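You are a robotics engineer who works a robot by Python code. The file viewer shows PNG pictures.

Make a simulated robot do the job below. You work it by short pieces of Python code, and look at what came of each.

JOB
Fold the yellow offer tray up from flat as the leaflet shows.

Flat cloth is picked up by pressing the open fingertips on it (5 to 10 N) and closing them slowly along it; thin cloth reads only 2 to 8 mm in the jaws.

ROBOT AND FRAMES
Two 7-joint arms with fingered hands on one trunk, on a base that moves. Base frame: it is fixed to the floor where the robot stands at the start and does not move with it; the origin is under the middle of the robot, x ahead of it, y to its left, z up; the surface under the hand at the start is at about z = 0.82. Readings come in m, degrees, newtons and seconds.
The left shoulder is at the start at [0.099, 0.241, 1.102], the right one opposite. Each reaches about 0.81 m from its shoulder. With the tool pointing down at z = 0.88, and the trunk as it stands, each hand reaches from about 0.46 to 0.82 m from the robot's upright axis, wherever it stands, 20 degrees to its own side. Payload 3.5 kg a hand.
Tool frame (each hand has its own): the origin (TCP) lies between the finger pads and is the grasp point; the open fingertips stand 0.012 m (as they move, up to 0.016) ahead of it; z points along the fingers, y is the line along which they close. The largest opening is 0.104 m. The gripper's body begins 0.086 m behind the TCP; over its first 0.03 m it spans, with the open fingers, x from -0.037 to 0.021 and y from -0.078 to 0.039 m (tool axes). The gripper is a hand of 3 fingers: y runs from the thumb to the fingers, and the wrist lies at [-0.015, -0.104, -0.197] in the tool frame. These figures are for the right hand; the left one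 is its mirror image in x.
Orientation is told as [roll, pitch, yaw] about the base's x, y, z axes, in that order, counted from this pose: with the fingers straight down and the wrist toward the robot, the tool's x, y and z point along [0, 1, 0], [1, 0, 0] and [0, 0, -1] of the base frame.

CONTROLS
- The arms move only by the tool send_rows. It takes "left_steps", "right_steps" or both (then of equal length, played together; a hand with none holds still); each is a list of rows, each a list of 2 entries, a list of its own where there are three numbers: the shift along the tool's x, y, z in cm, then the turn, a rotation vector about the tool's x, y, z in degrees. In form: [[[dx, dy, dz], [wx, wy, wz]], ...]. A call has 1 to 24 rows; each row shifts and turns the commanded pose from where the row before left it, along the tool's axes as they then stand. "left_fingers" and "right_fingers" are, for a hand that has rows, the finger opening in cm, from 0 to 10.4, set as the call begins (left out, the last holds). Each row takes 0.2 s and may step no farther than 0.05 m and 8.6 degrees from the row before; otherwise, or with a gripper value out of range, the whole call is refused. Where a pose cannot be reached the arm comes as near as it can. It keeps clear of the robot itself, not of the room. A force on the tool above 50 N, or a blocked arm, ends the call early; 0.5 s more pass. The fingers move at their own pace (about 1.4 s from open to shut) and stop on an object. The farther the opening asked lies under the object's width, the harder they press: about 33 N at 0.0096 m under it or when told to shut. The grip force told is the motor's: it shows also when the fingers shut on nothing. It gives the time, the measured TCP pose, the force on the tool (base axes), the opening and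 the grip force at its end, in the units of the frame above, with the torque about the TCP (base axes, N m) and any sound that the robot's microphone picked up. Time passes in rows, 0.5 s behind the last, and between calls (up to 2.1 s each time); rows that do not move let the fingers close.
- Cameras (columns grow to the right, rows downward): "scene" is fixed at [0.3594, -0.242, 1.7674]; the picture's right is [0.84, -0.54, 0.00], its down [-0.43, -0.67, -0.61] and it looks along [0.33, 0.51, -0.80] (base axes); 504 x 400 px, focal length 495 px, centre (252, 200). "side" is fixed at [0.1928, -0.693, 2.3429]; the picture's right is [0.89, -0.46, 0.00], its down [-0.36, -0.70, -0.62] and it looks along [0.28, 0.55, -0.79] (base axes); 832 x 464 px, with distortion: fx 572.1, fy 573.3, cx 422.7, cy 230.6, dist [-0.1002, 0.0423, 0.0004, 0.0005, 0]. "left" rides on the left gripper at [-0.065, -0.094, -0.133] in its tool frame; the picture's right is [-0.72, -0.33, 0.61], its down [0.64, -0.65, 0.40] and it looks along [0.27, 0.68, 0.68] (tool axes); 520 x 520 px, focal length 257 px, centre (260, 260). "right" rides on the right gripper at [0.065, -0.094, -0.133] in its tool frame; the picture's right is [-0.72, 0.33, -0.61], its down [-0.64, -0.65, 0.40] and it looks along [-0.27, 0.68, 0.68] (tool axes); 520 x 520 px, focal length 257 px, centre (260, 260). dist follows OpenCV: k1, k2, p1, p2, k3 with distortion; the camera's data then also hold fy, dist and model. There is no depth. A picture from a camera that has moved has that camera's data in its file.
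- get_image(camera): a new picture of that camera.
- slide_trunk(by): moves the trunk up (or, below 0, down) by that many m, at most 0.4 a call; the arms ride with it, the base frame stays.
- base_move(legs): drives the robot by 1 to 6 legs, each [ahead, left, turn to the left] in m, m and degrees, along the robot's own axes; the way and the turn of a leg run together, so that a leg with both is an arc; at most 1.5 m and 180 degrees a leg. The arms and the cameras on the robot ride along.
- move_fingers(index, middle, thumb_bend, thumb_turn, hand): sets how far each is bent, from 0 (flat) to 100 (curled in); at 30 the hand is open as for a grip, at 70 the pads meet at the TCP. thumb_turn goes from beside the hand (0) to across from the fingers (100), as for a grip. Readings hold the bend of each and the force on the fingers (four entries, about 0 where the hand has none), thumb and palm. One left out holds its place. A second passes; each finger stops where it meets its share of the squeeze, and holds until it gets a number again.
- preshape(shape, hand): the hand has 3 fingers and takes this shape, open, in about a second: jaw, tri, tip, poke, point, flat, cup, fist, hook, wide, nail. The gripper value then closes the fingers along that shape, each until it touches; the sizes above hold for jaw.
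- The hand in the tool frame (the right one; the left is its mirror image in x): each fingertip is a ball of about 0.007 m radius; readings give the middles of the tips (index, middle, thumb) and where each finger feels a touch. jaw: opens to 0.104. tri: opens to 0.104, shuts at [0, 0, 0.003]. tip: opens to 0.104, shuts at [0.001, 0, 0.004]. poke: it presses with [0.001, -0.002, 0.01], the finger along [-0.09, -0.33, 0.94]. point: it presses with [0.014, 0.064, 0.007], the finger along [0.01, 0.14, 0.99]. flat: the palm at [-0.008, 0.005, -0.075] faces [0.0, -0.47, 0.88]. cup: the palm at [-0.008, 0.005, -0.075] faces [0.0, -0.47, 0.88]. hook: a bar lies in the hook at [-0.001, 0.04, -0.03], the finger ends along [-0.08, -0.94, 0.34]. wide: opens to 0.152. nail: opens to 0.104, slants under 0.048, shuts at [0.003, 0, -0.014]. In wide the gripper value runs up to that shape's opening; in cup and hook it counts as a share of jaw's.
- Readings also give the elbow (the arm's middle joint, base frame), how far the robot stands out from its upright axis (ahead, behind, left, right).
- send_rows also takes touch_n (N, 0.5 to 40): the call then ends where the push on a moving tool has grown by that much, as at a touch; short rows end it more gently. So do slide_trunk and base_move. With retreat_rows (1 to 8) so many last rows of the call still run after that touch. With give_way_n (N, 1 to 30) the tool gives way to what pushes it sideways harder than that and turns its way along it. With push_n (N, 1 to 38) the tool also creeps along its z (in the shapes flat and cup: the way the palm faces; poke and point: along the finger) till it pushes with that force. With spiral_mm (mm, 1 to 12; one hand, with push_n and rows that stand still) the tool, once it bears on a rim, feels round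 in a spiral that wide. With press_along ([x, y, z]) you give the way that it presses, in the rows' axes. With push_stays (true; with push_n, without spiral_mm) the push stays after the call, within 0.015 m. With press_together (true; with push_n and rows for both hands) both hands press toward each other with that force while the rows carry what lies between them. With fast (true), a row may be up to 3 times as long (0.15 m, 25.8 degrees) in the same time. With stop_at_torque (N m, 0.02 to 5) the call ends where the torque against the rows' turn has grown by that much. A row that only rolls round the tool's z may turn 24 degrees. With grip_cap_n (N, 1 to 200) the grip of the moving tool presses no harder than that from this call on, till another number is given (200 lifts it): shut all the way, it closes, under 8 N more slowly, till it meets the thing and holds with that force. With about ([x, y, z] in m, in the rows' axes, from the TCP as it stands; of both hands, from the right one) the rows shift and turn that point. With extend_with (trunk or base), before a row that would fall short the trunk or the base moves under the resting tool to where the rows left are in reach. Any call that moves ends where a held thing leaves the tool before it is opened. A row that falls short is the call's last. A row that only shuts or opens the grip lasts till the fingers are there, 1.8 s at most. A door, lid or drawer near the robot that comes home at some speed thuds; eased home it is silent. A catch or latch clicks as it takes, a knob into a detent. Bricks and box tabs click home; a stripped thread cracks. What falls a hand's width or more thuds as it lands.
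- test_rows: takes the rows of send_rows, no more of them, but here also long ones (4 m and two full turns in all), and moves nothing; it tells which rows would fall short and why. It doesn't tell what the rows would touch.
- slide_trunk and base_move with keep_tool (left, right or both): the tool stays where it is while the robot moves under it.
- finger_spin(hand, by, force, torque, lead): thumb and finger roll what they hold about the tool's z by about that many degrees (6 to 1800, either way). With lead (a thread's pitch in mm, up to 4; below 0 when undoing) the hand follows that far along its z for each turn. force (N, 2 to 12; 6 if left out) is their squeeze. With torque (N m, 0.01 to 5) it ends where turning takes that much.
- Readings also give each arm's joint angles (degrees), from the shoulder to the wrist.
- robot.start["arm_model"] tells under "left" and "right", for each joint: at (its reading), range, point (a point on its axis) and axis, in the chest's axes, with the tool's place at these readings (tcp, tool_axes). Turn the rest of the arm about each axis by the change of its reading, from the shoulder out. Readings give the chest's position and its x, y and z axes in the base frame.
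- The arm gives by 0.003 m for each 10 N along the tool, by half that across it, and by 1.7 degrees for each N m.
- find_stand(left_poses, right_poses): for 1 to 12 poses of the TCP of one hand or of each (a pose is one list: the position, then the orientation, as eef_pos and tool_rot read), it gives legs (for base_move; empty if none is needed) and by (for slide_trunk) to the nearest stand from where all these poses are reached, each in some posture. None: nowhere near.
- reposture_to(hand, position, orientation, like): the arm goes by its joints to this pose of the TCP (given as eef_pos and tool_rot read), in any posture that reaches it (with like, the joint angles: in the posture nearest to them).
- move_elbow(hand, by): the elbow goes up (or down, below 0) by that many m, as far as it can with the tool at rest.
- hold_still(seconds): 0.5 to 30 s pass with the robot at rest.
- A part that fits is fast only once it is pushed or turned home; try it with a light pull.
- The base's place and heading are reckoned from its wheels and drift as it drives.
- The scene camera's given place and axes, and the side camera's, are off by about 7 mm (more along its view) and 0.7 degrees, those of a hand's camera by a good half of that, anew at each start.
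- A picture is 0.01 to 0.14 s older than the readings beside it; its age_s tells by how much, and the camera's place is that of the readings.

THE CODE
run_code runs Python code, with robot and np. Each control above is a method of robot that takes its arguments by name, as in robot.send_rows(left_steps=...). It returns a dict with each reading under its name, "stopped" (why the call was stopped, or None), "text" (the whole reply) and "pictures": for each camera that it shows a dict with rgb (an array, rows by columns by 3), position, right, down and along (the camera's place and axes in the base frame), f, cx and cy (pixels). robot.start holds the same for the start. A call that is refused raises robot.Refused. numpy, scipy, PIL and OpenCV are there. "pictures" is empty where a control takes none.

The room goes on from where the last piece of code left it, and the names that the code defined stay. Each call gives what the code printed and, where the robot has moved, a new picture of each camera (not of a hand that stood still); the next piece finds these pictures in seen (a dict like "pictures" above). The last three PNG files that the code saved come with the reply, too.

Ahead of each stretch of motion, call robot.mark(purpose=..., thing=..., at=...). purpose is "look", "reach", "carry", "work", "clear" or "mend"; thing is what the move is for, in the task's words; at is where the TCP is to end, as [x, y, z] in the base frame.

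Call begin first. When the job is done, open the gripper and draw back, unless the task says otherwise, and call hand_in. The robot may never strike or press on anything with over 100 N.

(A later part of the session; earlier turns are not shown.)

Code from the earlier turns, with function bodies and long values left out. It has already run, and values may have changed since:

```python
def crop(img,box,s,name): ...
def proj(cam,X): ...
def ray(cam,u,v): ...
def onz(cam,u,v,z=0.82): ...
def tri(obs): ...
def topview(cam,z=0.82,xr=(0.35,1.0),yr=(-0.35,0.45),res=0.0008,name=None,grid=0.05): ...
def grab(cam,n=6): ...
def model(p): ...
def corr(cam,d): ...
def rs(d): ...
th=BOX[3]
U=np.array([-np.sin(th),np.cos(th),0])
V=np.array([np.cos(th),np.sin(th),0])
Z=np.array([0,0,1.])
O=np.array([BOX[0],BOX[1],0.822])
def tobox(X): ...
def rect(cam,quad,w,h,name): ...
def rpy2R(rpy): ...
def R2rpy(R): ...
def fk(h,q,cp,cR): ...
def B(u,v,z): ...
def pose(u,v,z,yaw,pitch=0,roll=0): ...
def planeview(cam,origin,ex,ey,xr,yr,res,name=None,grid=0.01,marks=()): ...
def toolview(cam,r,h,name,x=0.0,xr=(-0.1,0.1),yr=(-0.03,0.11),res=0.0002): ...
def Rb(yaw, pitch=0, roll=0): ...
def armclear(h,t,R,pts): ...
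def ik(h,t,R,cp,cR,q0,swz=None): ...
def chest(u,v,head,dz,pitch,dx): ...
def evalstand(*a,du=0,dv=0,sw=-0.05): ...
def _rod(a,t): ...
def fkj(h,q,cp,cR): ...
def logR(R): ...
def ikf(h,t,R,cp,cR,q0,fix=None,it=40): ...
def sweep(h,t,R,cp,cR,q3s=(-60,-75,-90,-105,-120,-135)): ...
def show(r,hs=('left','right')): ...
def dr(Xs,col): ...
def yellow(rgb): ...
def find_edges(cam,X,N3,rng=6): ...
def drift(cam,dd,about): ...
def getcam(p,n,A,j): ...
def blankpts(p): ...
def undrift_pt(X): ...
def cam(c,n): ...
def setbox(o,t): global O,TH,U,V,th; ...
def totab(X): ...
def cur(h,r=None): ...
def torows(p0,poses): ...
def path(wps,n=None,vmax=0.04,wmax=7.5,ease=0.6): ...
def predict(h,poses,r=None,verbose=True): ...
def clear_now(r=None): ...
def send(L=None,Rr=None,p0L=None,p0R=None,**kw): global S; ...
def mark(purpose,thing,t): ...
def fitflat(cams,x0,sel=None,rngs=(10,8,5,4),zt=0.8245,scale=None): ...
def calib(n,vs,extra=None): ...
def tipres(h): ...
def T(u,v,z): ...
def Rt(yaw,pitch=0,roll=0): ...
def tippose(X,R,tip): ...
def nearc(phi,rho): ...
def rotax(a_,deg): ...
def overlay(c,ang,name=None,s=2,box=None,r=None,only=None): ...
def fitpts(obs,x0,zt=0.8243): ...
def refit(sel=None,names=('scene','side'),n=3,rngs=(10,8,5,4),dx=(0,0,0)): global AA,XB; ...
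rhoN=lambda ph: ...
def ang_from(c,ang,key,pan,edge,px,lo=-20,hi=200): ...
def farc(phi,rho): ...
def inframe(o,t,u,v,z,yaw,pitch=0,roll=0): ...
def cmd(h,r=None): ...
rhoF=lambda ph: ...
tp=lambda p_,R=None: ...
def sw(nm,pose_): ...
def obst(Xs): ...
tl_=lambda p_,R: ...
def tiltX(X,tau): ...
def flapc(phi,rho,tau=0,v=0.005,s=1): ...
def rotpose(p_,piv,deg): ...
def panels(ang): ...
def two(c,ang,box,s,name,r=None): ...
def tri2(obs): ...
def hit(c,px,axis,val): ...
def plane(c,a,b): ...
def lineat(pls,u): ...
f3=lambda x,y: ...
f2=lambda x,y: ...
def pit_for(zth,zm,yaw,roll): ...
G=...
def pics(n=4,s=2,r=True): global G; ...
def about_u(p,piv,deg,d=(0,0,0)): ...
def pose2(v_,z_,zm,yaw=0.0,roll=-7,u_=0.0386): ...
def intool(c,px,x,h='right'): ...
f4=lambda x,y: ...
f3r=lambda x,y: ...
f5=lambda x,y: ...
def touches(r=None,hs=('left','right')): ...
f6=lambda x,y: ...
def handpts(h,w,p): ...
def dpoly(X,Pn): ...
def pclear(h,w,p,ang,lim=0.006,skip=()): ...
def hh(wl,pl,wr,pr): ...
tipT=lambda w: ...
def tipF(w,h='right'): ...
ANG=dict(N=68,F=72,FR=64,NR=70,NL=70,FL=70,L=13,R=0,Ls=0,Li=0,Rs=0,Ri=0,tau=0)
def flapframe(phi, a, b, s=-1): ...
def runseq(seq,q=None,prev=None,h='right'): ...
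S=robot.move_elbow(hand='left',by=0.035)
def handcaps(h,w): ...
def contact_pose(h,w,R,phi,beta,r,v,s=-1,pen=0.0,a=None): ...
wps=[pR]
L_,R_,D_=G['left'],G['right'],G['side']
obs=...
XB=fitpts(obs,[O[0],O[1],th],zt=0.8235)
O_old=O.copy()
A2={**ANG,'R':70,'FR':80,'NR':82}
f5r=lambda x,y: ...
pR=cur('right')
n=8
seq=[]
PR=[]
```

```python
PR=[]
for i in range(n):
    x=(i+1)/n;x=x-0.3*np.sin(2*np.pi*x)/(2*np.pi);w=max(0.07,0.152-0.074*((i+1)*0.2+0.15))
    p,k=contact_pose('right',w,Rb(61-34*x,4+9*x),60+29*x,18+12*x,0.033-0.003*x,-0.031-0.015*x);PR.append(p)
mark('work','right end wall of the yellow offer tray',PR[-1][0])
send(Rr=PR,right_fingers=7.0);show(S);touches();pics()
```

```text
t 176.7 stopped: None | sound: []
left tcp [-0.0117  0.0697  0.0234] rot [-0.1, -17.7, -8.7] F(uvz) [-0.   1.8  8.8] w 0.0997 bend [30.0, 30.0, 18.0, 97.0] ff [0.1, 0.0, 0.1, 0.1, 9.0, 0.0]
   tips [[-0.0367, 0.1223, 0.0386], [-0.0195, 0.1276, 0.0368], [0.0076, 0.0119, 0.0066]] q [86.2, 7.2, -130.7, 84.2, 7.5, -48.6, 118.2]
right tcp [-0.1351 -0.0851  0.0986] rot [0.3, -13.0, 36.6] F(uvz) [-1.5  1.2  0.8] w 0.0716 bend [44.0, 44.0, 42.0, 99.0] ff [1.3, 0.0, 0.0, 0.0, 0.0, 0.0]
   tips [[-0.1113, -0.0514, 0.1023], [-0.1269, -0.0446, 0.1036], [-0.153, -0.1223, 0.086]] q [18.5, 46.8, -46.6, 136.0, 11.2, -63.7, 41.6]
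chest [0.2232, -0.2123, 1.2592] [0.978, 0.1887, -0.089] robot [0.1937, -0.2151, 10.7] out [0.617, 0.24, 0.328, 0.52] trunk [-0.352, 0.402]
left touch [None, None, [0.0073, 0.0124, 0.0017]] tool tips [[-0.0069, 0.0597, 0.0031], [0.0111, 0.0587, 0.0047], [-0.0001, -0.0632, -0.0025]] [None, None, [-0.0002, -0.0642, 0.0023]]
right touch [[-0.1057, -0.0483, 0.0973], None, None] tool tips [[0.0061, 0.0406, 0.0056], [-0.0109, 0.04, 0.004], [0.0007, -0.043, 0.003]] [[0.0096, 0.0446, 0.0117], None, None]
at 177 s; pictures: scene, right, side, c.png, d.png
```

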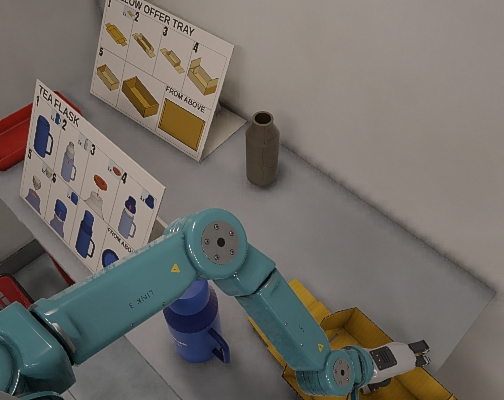

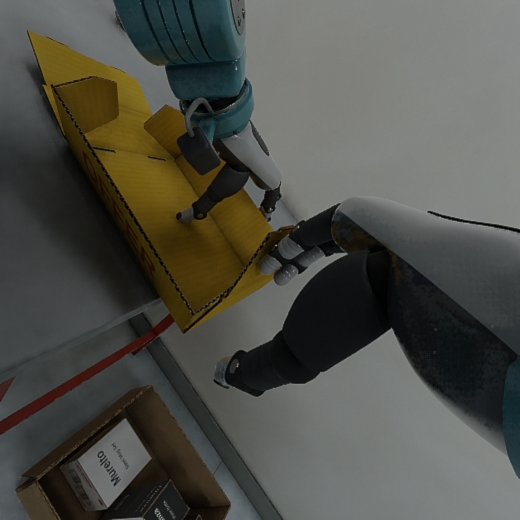

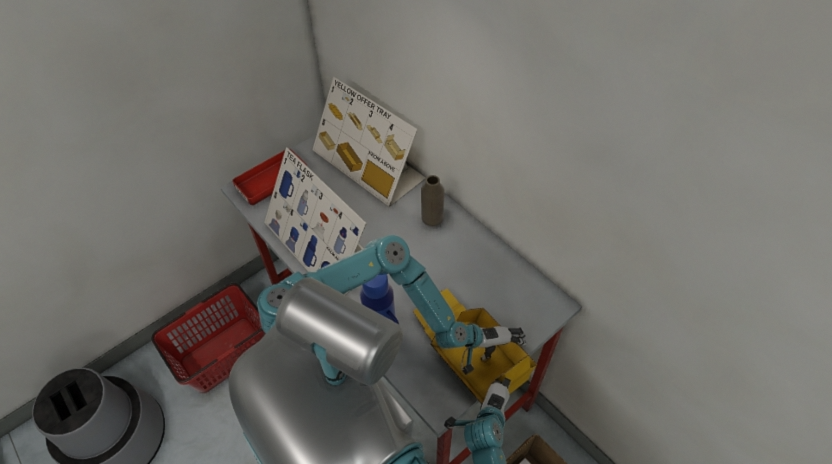

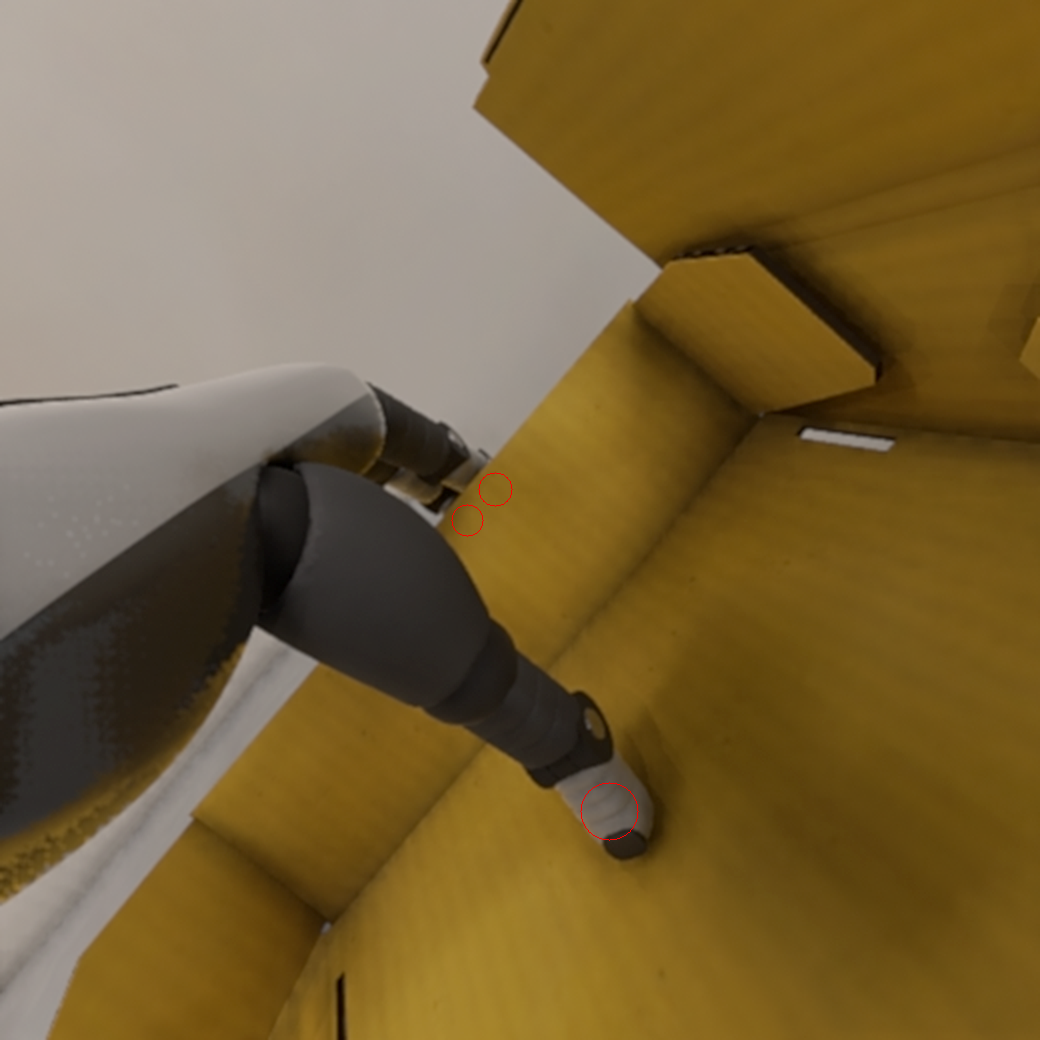

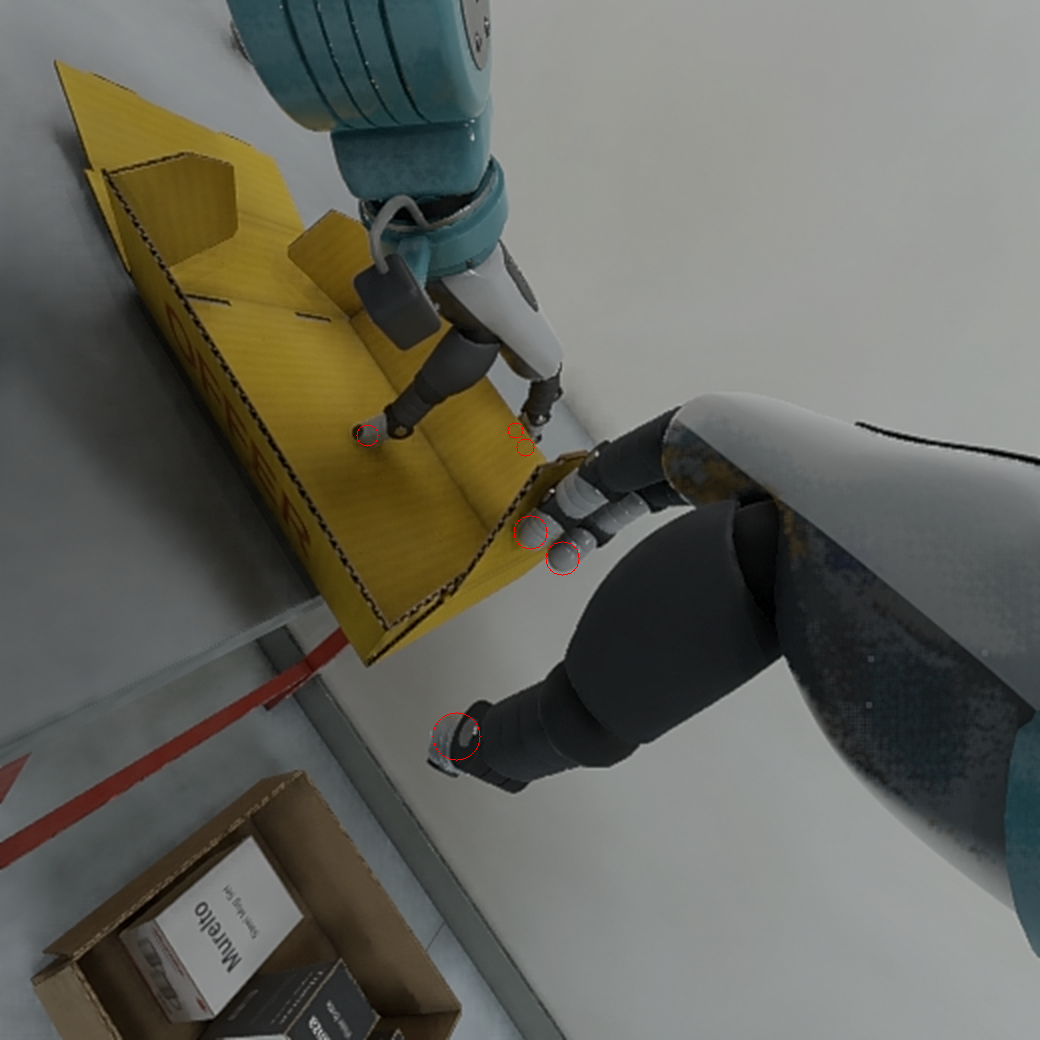

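```python
pics(6);L_,R_,D_=G['left'],G['right'],G['side']
obs=[(L_,(-0.1155,0.053),f2(804,426)),(L_,(-0.110,0.053),f2(797,437)),(L_,(-0.1155,0.0235),f2(896,438)),(L_,(-0.110,0.0235),f2(890,451)),(L_,(0.1125,0.053),f2(341,975)),(L_,(-0.117,0.0725),f2(761,413)),(L_,(0.117,0.0725),f2(327,929)),
(R_,(0.1125,-0.053),f2(188,296)),(R_,(0.1125,-0.0235),f2(230,302)),(R_,(0.1125,0.0235),f2(297,315)),(R_,(0.1125,0.053),f2(330,321)),(R_,(-0.120,-0.0735),f2(368,666))]
XB=fitpts(obs,[O[0],O[1],th],zt=0.8235);setbox([XB[0],XB[1],0.822],XB[2])
print('near top right corner',[hit(R_,f2(388,630),2,z) for z in(0.053,0.056)],hit(R_,f2(388,630),0,-0.1155),'near top left',hit(R_,f2(105,172),0,0.1155))
print('outer top near',hit(R_,f2(443,601),1,-0.0735),'inner corner',hit(R_,f2(537,466),1,-0.066),'base',hit(R_,f2(368,666),1,-0.0735))
print('inner far corner',hit(L_,f2(473,107),1,0.066))
A2={**ANG,'N':66,'R':84,'Rs':18,'Ri':18,'FR':88,'NR':88}
two(R_,A2,(140,200,320,350),5,'d.png',S);overlay(L_,A2,'c.png',s=2,r=S);show(S)
```

```text
res [ 0.6 -1.1 -1.5 -0.1  0.9 -1.1 -2.8  0.2 -2.1 -0.4  0.3  0.7  0.1 -2.5
 -5.4 -0.3 -0.5  1.2 -0.5  0.6  0.4  0.7 -2.8  2.7] [-0.1797 -0.1035  0.    ] 9.200683445843138
near top right corner [array([-0.1148, -0.0924,  0.053 ]), array([-0.1152, -0.095 ,  0.056 ])] [-0.1155 -0.097   0.0583] near top left [ 0.1155 -0.0971  0.0559]
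outer top near [-0.1164 -0.0735  0.0663] inner corner [-0.0983 -0.066   0.1293] base [-0.1188 -0.0735  0.0076]
inner far corner [-0.098   0.066   0.1277]
t 176.7 stopped: None | sound: []
left tcp [-0.012   0.0707  0.0234] rot [-0.1, -17.7, -8.7] F(uvz) [0.  1.8 8.8] w 0.0997 bend [30.0, 30.0, 18.0, 97.0] ff [0.1, 0.0, 0.1, 0.1, 9.0, 0.0]
   tips [[-0.0364, 0.1236, 0.0386], [-0.0191, 0.1287, 0.0368], [0.0066, 0.0126, 0.0066]] q [86.2, 7.2, -130.7, 84.2, 7.5, -48.6, 118.2]
right tcp [-0.1372 -0.0827  0.0986] rot [0.3, -13.0, 36.6] F(uvz) [-1.5  1.2  0.8] w 0.0716 bend [44.0, 44.0, 42.0, 99.0] ff [1.3, 0.0, 0.0, 0.0, 0.0, 0.0]
   tips [[-0.113, -0.0493, 0.1023], [-0.1285, -0.0423, 0.1036], [-0.1555, -0.1197, 0.086]] q [18.5, 46.8, -46.6, 136.0, 11.2, -63.7, 41.6]
chest [0.2232, -0.2123, 1.2592] [0.978, 0.1887, -0.089] robot [0.1937, -0.2151, 10.7] out [0.617, 0.24, 0.328, 0.52] trunk [-0.352, 0.402]
at 177 s; pictures: d.png, c.png
```

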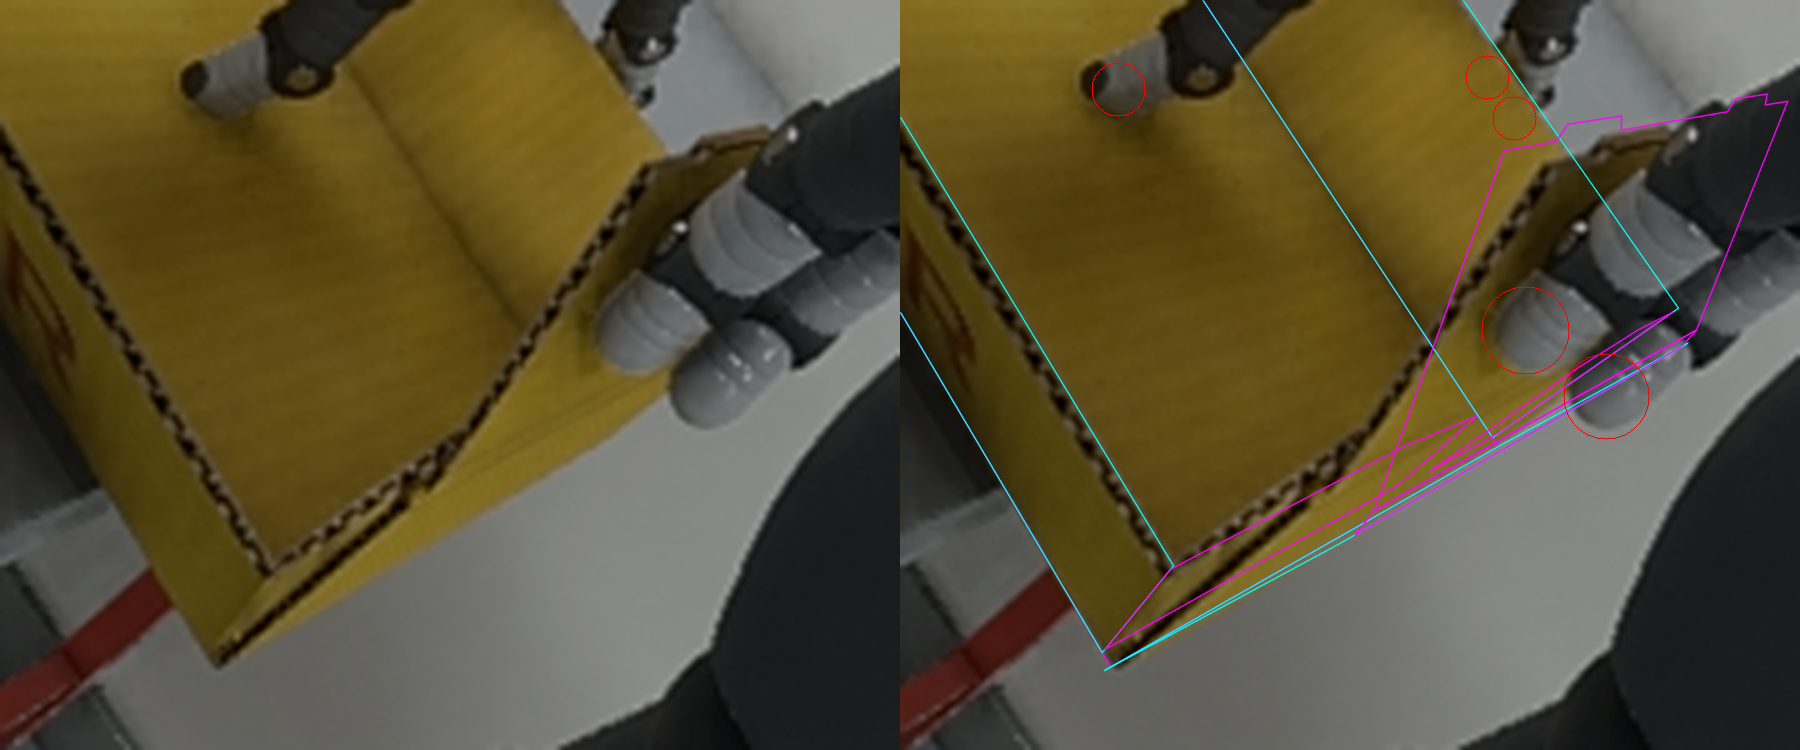

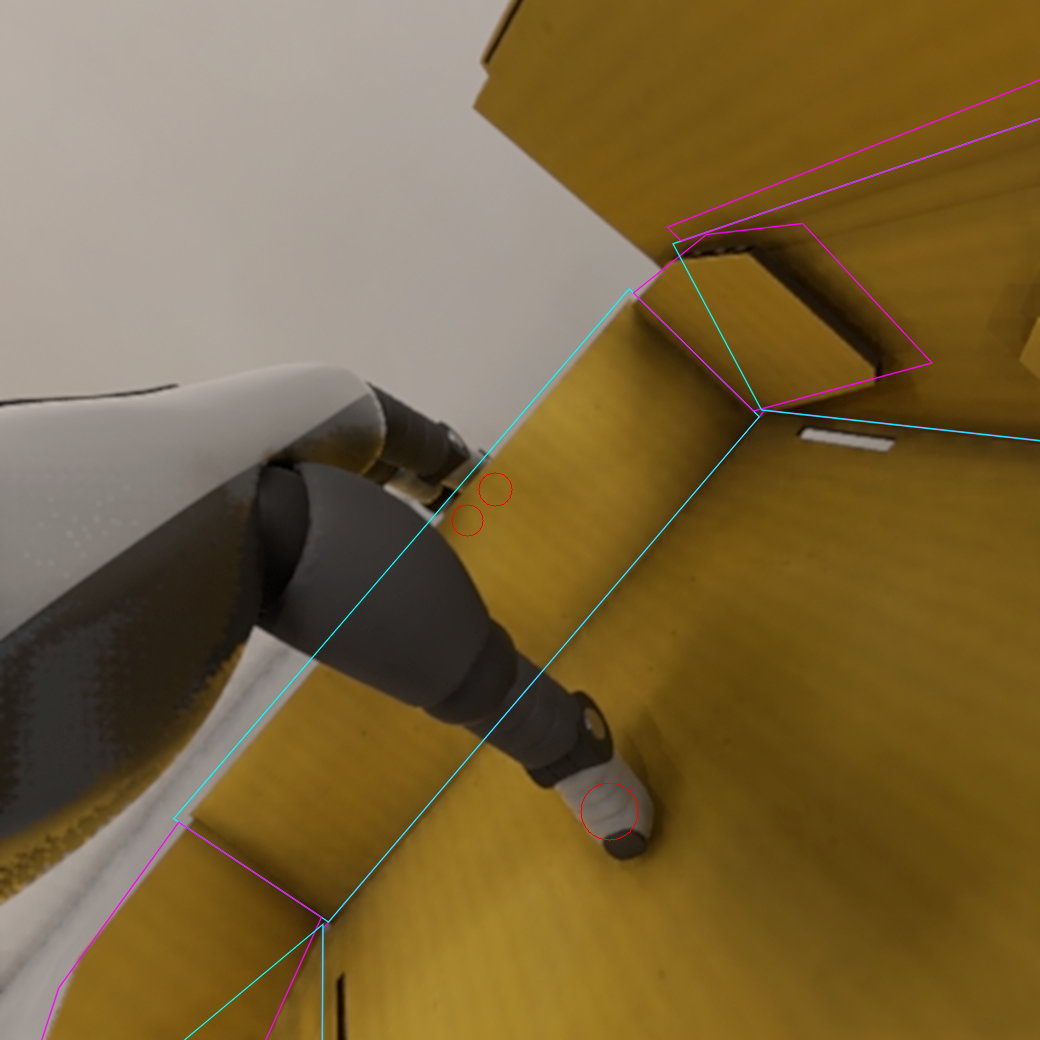

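```python
p0=cur('left');yL=p0[1][:,1];n=5
PLs=[(p0[0]-yL*a-Z*b,p0[1]) for a,b in [(0.010,0.002),(0.015,0.004),(0.017,0.006),(0.017,0.007),(0.017,0.007)]]
for t_,R_2 in PLs: print('L thumb',tobox(t_+R_2@tipT(0.072)),'F',tobox(t_+R_2@tipF(0.072,'left')))
pR=cur('right');IT=np.array([0.006,0.042,0.0045]);i0=tobox(pR[0]+pR[1]@IT)
PR=[tippose(B(i0[0]+du,i0[1]+dv,i0[2]+dz),Rb(ps,pt),IT) for du,dv,dz,ps,pt in [(-0.003,0,0,26.5,15),(-0.004,0,0.001,25,18),(-0.004,0,0.002,23.5,21),(-0.002,0,0.003,22,24),(0.0,0,0.003,21,26)]]
for p in PR: print('R thumb',tobox(p[0]+p[1]@tipT(0.07)),'idx',tobox(p[0]+p[1]@IT))
print(hh(0.072,PLs[-1],0.07,PR[-1]));o=predict('left',PLs);o=predict('right',PR)
mark('work','far long wall of the yellow offer tray',PLs[-1][0])
send(L=PLs,p0L=p0,left_fingers=7.2,Rr=PR);show(S);touches();clear_now();pics()
```

```text
L thumb [0.0034 0.0228 0.0025] F [-0.0197  0.1026  0.0278]
L thumb [ 0.0049  0.0182 -0.001 ] F [-0.0183  0.0981  0.0243]
L thumb [ 0.0055  0.0164 -0.0037] F [-0.0177  0.0963  0.0217]
L thumb [ 0.0055  0.0164 -0.0047] F [-0.0177  0.0963  0.0207]
L thumb [ 0.0055  0.0164 -0.0047] F [-0.0177  0.0963  0.0207]
R thumb [-0.1577 -0.1192  0.0834] idx [-0.1156 -0.0483  0.1037]
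R thumb [-0.1563 -0.1192  0.0802] idx [-0.1166 -0.0483  0.1047]
R thumb [-0.1539 -0.119   0.077 ] idx [-0.1166 -0.0483  0.1057]
R thumb [-0.1494 -0.1184  0.0738] idx [-0.1146 -0.0483  0.1067]
R thumb [-0.1458 -0.1179  0.0711] idx [-0.1126 -0.0483  0.1067]
(0.062, 'cam', 'idx_dist')
left rows 5 min clear 0.030 flask at 3 max ik err 0.0001 end q [  84.    8. -131.   86.    4.  -51.  120.] elbow [ 0.0841 -0.222   0.3603]
right rows 5 min clear 0.299 flask at 4 max ik err 0.0000 end q [  4.  43. -44. 135. -17. -53.  51.] elbow [-0.5952 -0.5315  0.2   ]
t 178.2 stopped: None | sound: []
left tcp [-0.0071  0.0564  0.0078] rot [-0.3, -17.1, -8.5] F(uvz) [0.7 0.3 1.7] w 0.0313 bend [59.0, 56.0, 83.0, 100.0] ff [1.8, 0.0, 0.0, 0.0, 0.5, 0.0]
   tips [[-0.0184, 0.0757, 0.0101], [-0.0041, 0.0838, 0.0143], [-0.0076, 0.0516, 0.01]] q [80.6, 11.1, -125.2, 86.2, 3.9, -51.1, 113.1]
right tcp [-0.1322 -0.0833  0.0916] rot [-0.1, -25.7, 30.6] F(uvz) [-1.2 -0.8  0.4] w 0.0717 bend [43.0, 43.0, 41.0, 99.0] ff [0.8, 0.0, 0.0, 0.1, 0.0, 0.1]
   tips [[-0.1116, -0.047, 0.1064], [-0.1276, -0.0419, 0.1055], [-0.1452, -0.1184, 0.0702]] q [4.6, 43.7, -45.4, 135.7, -16.4, -53.8, 52.2]
chest [0.2245, -0.2122, 1.2575] [0.9779, 0.1886, -0.0901] robot [0.194, -0.2151, 10.7] out [0.586, 0.24, 0.348, 0.509] trunk [-0.352, 0.402]
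left touch [[-0.0195, 0.0639, 0.0625], None, [-0.0126, 0.0536, 0.0005]] tool tips [[-0.0049, 0.0216, 0.0043], [0.0112, 0.026, 0.0011], [-0.002, -0.0035, -0.0034]] [[-0.0098, 0.0265, -0.049], None, [-0.0061, -0.0031, 0.0067]]
right touch [[-0.1056, -0.0449, 0.1038], None, None] tool tips [[0.0059, 0.0437, 0.0046], [-0.0109, 0.0423, 0.0049], [0.0007, -0.043, 0.003]] [[0.0107, 0.0462, 0.0087], None, None]
left clear {'flask': 0.014} elbow [ 0.097  -0.2273  0.3466]
right clear {} elbow [-0.597  -0.5257  0.2006]
at 178 s; pictures: scene, right, left, side, c.png, d.png
```

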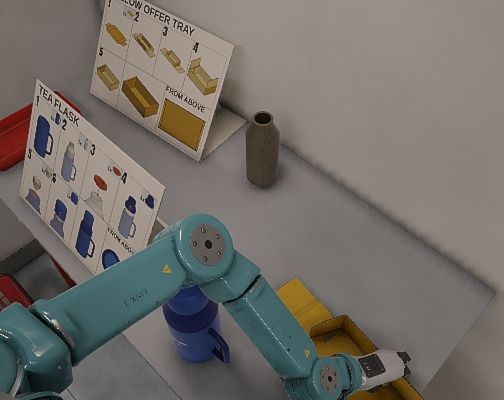

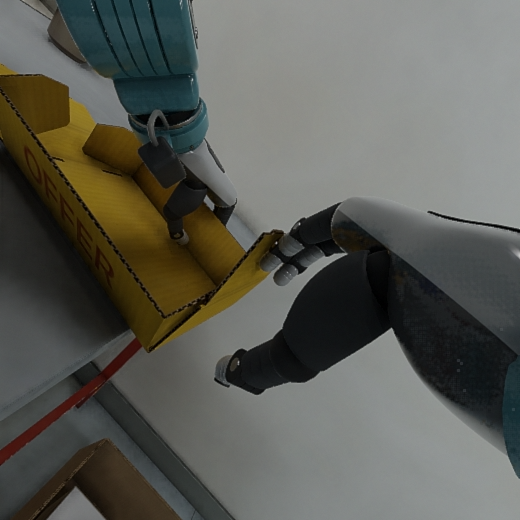

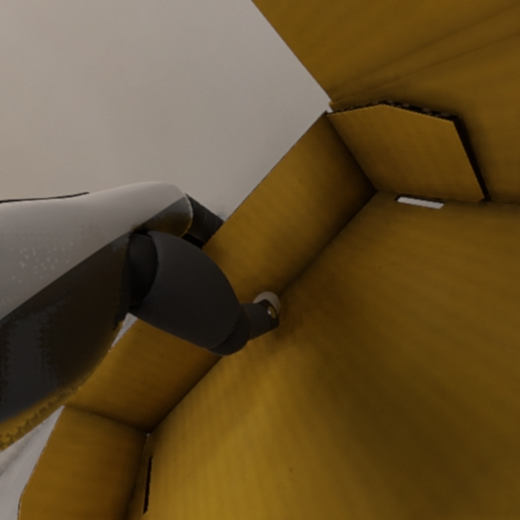

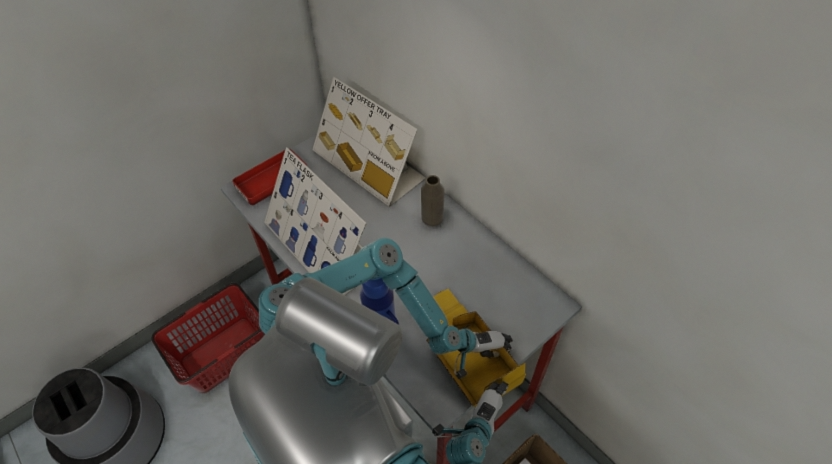

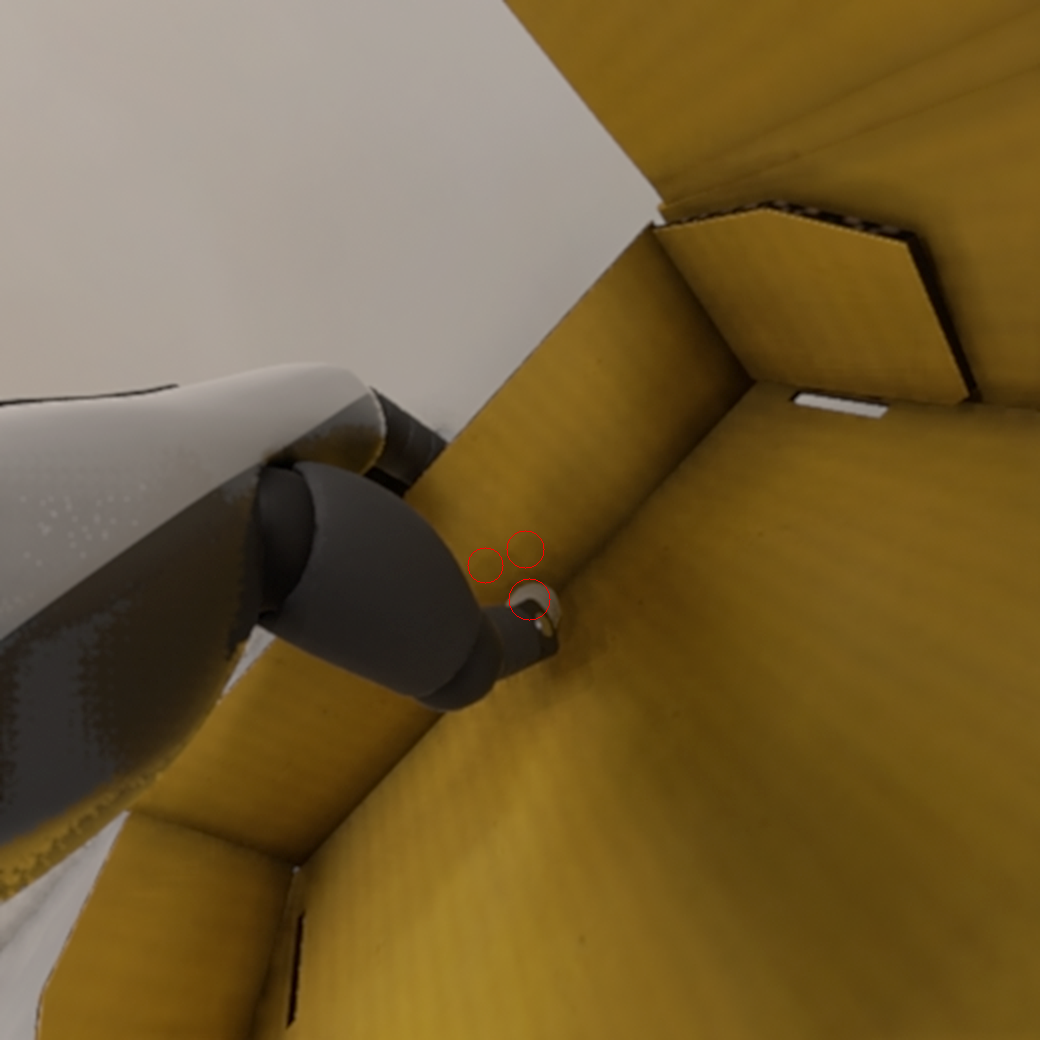

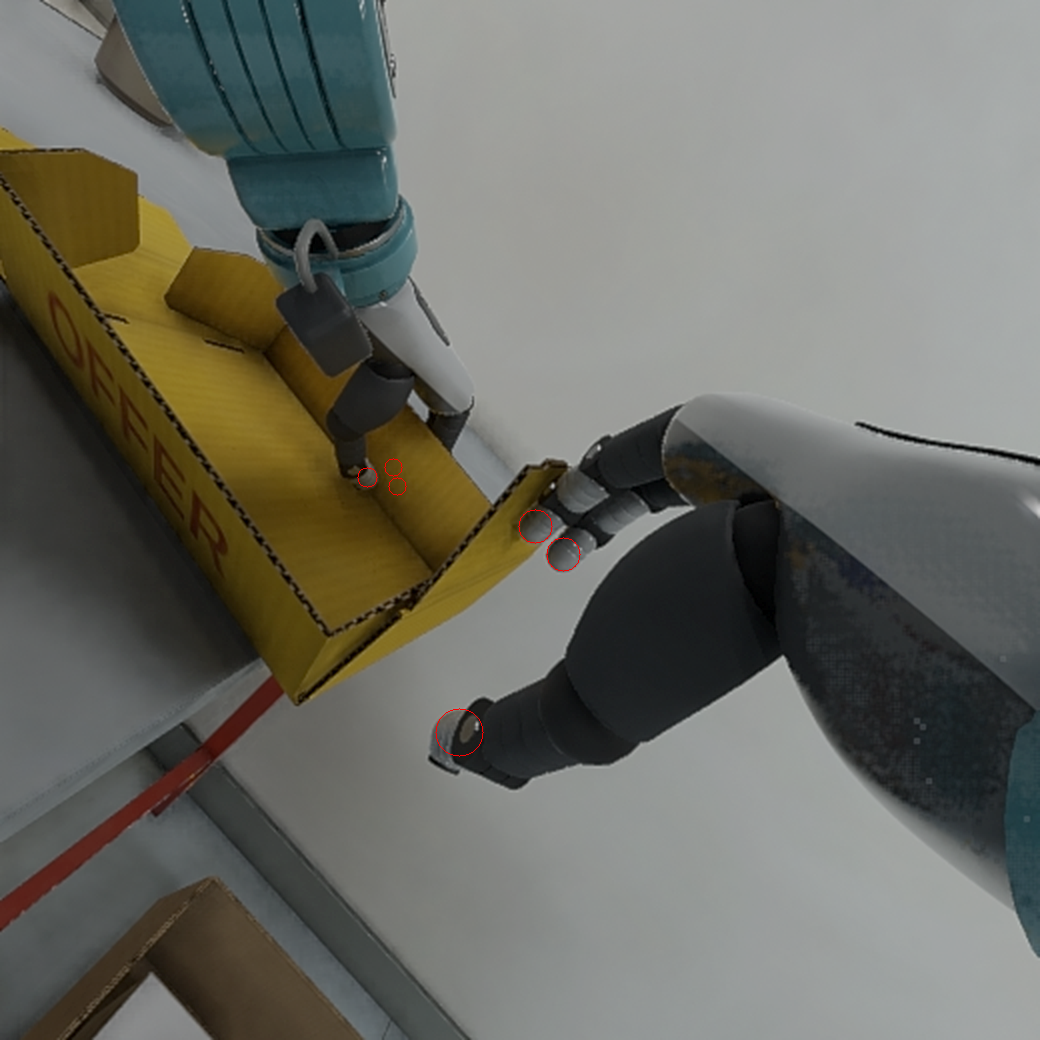

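```python
import inspect
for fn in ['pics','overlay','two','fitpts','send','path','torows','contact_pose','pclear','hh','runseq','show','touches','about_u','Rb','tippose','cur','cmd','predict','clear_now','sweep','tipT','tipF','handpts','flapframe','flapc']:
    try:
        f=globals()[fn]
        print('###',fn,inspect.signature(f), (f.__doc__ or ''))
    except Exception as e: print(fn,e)
print(ANG)
print(O,U,V)
show(); touches()
pics(0) if False else None
```

```text
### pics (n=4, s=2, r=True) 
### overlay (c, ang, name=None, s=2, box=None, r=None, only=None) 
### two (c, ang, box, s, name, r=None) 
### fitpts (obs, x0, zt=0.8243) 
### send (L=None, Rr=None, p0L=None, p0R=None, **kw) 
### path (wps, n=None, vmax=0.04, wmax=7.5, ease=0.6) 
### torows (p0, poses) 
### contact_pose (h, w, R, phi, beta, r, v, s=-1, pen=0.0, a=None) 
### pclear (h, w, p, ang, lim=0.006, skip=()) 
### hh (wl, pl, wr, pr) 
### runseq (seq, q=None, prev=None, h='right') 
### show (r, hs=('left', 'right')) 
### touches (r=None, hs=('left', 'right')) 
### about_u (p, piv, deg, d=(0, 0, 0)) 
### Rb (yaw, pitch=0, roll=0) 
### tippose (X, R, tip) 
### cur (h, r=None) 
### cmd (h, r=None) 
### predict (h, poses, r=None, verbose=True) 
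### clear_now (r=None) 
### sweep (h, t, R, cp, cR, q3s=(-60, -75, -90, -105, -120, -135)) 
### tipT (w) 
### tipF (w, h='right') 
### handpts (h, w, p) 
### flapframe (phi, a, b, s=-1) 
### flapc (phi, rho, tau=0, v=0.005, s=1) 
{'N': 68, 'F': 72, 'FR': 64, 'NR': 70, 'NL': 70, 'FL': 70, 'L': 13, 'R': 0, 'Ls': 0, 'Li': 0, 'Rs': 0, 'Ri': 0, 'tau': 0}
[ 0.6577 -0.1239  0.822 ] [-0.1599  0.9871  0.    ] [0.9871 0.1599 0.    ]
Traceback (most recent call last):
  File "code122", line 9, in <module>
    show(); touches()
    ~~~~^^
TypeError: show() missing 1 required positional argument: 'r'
at 178 s; pictures: none, as the robot has not moved
```

```python
show(S); touches()
pics(4)
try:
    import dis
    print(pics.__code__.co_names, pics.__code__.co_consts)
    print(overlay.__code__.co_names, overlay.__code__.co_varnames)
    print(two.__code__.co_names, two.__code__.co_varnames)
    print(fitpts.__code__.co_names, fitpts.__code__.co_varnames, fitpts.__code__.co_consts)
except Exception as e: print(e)
print(type(obs), obs if 'obs' in globals() else None)
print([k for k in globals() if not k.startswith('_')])
```

```text
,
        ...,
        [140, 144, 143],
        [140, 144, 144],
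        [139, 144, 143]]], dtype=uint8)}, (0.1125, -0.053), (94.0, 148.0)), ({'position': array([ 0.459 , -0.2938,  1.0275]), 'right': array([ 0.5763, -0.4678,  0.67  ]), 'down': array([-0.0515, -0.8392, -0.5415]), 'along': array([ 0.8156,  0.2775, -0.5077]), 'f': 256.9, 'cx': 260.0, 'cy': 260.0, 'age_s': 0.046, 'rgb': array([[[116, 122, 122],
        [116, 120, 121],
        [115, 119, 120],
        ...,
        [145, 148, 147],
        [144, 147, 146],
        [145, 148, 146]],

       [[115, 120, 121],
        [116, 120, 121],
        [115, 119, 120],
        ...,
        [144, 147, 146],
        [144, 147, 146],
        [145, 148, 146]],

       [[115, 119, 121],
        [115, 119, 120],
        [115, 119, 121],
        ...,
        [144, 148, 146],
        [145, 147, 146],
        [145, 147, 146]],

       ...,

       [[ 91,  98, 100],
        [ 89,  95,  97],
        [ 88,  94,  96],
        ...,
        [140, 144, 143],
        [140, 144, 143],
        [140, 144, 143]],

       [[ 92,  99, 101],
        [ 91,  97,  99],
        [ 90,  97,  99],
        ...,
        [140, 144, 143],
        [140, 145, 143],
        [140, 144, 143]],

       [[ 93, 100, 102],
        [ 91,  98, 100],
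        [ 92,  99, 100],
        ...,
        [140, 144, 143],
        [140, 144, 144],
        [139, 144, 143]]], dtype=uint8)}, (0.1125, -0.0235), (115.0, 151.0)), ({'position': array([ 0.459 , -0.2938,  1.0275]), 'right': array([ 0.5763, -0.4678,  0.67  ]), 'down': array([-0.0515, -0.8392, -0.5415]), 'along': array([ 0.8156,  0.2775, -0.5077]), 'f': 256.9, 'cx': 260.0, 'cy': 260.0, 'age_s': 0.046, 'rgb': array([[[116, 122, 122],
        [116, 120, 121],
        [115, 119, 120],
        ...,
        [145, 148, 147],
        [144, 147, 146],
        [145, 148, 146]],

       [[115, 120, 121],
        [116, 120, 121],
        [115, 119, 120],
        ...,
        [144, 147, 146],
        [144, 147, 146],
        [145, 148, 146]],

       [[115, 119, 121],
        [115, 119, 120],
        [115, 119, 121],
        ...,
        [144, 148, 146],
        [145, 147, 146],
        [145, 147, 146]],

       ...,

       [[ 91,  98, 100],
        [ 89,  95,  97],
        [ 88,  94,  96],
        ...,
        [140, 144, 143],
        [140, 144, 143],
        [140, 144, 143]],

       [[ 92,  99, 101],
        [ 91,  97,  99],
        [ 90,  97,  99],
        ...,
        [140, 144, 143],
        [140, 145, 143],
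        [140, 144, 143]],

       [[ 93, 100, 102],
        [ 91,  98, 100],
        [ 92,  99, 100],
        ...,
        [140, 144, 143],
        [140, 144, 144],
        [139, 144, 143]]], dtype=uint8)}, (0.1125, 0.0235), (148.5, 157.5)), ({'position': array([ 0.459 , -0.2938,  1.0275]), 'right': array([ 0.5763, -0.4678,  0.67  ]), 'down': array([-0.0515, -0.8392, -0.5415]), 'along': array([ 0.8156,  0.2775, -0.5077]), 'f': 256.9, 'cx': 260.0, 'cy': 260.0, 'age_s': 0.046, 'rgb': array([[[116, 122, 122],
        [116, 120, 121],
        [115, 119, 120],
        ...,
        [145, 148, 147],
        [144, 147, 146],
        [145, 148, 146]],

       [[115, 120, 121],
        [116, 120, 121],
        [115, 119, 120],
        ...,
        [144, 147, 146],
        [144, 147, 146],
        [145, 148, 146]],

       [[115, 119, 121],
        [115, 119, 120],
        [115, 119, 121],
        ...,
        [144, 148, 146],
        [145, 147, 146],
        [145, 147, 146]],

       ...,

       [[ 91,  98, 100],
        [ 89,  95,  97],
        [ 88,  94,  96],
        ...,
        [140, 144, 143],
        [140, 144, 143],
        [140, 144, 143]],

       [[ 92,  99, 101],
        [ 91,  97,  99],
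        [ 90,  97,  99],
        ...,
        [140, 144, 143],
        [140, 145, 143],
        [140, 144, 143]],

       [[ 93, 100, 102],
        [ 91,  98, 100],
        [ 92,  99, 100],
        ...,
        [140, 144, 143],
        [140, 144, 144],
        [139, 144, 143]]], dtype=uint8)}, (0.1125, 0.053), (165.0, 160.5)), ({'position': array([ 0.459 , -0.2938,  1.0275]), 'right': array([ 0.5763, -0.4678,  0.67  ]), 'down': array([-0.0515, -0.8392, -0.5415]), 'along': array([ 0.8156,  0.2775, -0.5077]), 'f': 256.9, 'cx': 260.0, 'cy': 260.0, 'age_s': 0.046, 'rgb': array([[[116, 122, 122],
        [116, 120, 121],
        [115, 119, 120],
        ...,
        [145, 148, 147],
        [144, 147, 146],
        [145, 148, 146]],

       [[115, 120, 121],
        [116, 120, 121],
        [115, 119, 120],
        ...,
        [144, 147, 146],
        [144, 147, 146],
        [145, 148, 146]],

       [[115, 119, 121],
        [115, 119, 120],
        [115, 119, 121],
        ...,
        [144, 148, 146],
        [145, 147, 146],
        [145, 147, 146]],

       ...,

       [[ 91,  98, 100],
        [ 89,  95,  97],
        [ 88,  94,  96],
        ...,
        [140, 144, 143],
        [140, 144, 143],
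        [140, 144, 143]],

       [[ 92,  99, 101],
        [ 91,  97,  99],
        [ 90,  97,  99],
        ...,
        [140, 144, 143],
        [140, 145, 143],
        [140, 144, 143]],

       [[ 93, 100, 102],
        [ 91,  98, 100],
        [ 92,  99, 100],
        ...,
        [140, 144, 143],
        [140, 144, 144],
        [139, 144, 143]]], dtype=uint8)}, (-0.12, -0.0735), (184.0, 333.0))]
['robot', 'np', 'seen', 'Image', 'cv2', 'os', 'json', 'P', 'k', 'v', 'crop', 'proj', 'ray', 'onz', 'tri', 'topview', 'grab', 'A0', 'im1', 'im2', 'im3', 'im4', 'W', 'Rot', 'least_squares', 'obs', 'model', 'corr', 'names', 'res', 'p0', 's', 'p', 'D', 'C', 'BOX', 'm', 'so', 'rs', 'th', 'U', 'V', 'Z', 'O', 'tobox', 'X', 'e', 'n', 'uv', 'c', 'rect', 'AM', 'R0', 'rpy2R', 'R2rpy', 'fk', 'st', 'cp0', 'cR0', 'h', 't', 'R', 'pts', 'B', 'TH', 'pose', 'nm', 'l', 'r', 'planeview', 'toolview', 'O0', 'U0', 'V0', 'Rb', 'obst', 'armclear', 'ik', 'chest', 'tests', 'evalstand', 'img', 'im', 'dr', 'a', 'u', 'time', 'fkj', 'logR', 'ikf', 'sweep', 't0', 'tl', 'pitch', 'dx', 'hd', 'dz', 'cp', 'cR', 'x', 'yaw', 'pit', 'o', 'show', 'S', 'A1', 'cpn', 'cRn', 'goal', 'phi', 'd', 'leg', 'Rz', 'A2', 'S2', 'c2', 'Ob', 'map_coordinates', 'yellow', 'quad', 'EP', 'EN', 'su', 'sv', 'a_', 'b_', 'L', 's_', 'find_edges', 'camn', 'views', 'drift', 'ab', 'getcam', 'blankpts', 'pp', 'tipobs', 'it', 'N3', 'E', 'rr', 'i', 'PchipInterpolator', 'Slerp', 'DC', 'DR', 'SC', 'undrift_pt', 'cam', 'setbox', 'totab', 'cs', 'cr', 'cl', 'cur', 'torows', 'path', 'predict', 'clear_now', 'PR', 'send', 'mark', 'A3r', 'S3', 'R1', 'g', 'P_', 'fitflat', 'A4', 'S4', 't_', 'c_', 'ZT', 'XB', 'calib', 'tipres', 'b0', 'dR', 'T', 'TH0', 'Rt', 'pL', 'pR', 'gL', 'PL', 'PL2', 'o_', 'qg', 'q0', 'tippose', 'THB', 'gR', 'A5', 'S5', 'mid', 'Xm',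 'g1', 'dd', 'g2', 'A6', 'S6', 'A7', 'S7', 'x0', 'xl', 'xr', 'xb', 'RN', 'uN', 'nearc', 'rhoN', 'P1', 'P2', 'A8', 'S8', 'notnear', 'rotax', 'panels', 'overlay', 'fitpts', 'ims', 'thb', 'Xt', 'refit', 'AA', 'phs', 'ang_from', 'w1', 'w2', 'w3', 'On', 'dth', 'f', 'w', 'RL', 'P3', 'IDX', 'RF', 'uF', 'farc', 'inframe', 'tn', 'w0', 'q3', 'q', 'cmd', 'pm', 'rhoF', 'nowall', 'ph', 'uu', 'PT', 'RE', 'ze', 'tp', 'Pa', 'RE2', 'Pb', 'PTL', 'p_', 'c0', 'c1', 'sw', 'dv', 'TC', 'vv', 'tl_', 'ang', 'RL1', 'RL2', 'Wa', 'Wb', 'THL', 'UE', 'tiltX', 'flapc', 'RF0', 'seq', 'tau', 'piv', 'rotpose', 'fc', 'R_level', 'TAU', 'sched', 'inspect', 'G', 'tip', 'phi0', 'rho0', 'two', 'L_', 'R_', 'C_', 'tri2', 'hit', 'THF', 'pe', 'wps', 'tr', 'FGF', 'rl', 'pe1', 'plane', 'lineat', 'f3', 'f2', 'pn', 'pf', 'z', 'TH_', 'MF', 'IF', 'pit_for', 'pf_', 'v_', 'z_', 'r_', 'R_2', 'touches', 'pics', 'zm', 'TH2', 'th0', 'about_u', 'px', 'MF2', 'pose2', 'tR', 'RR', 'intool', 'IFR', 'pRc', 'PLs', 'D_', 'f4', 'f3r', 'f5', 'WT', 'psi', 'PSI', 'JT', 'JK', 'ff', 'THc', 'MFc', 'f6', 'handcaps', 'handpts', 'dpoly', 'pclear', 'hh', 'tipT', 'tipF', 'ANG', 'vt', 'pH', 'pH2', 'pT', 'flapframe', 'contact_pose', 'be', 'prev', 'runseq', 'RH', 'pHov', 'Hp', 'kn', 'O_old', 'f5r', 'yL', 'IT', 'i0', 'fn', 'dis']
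at 178 s; pictures: c.png, d.png
```

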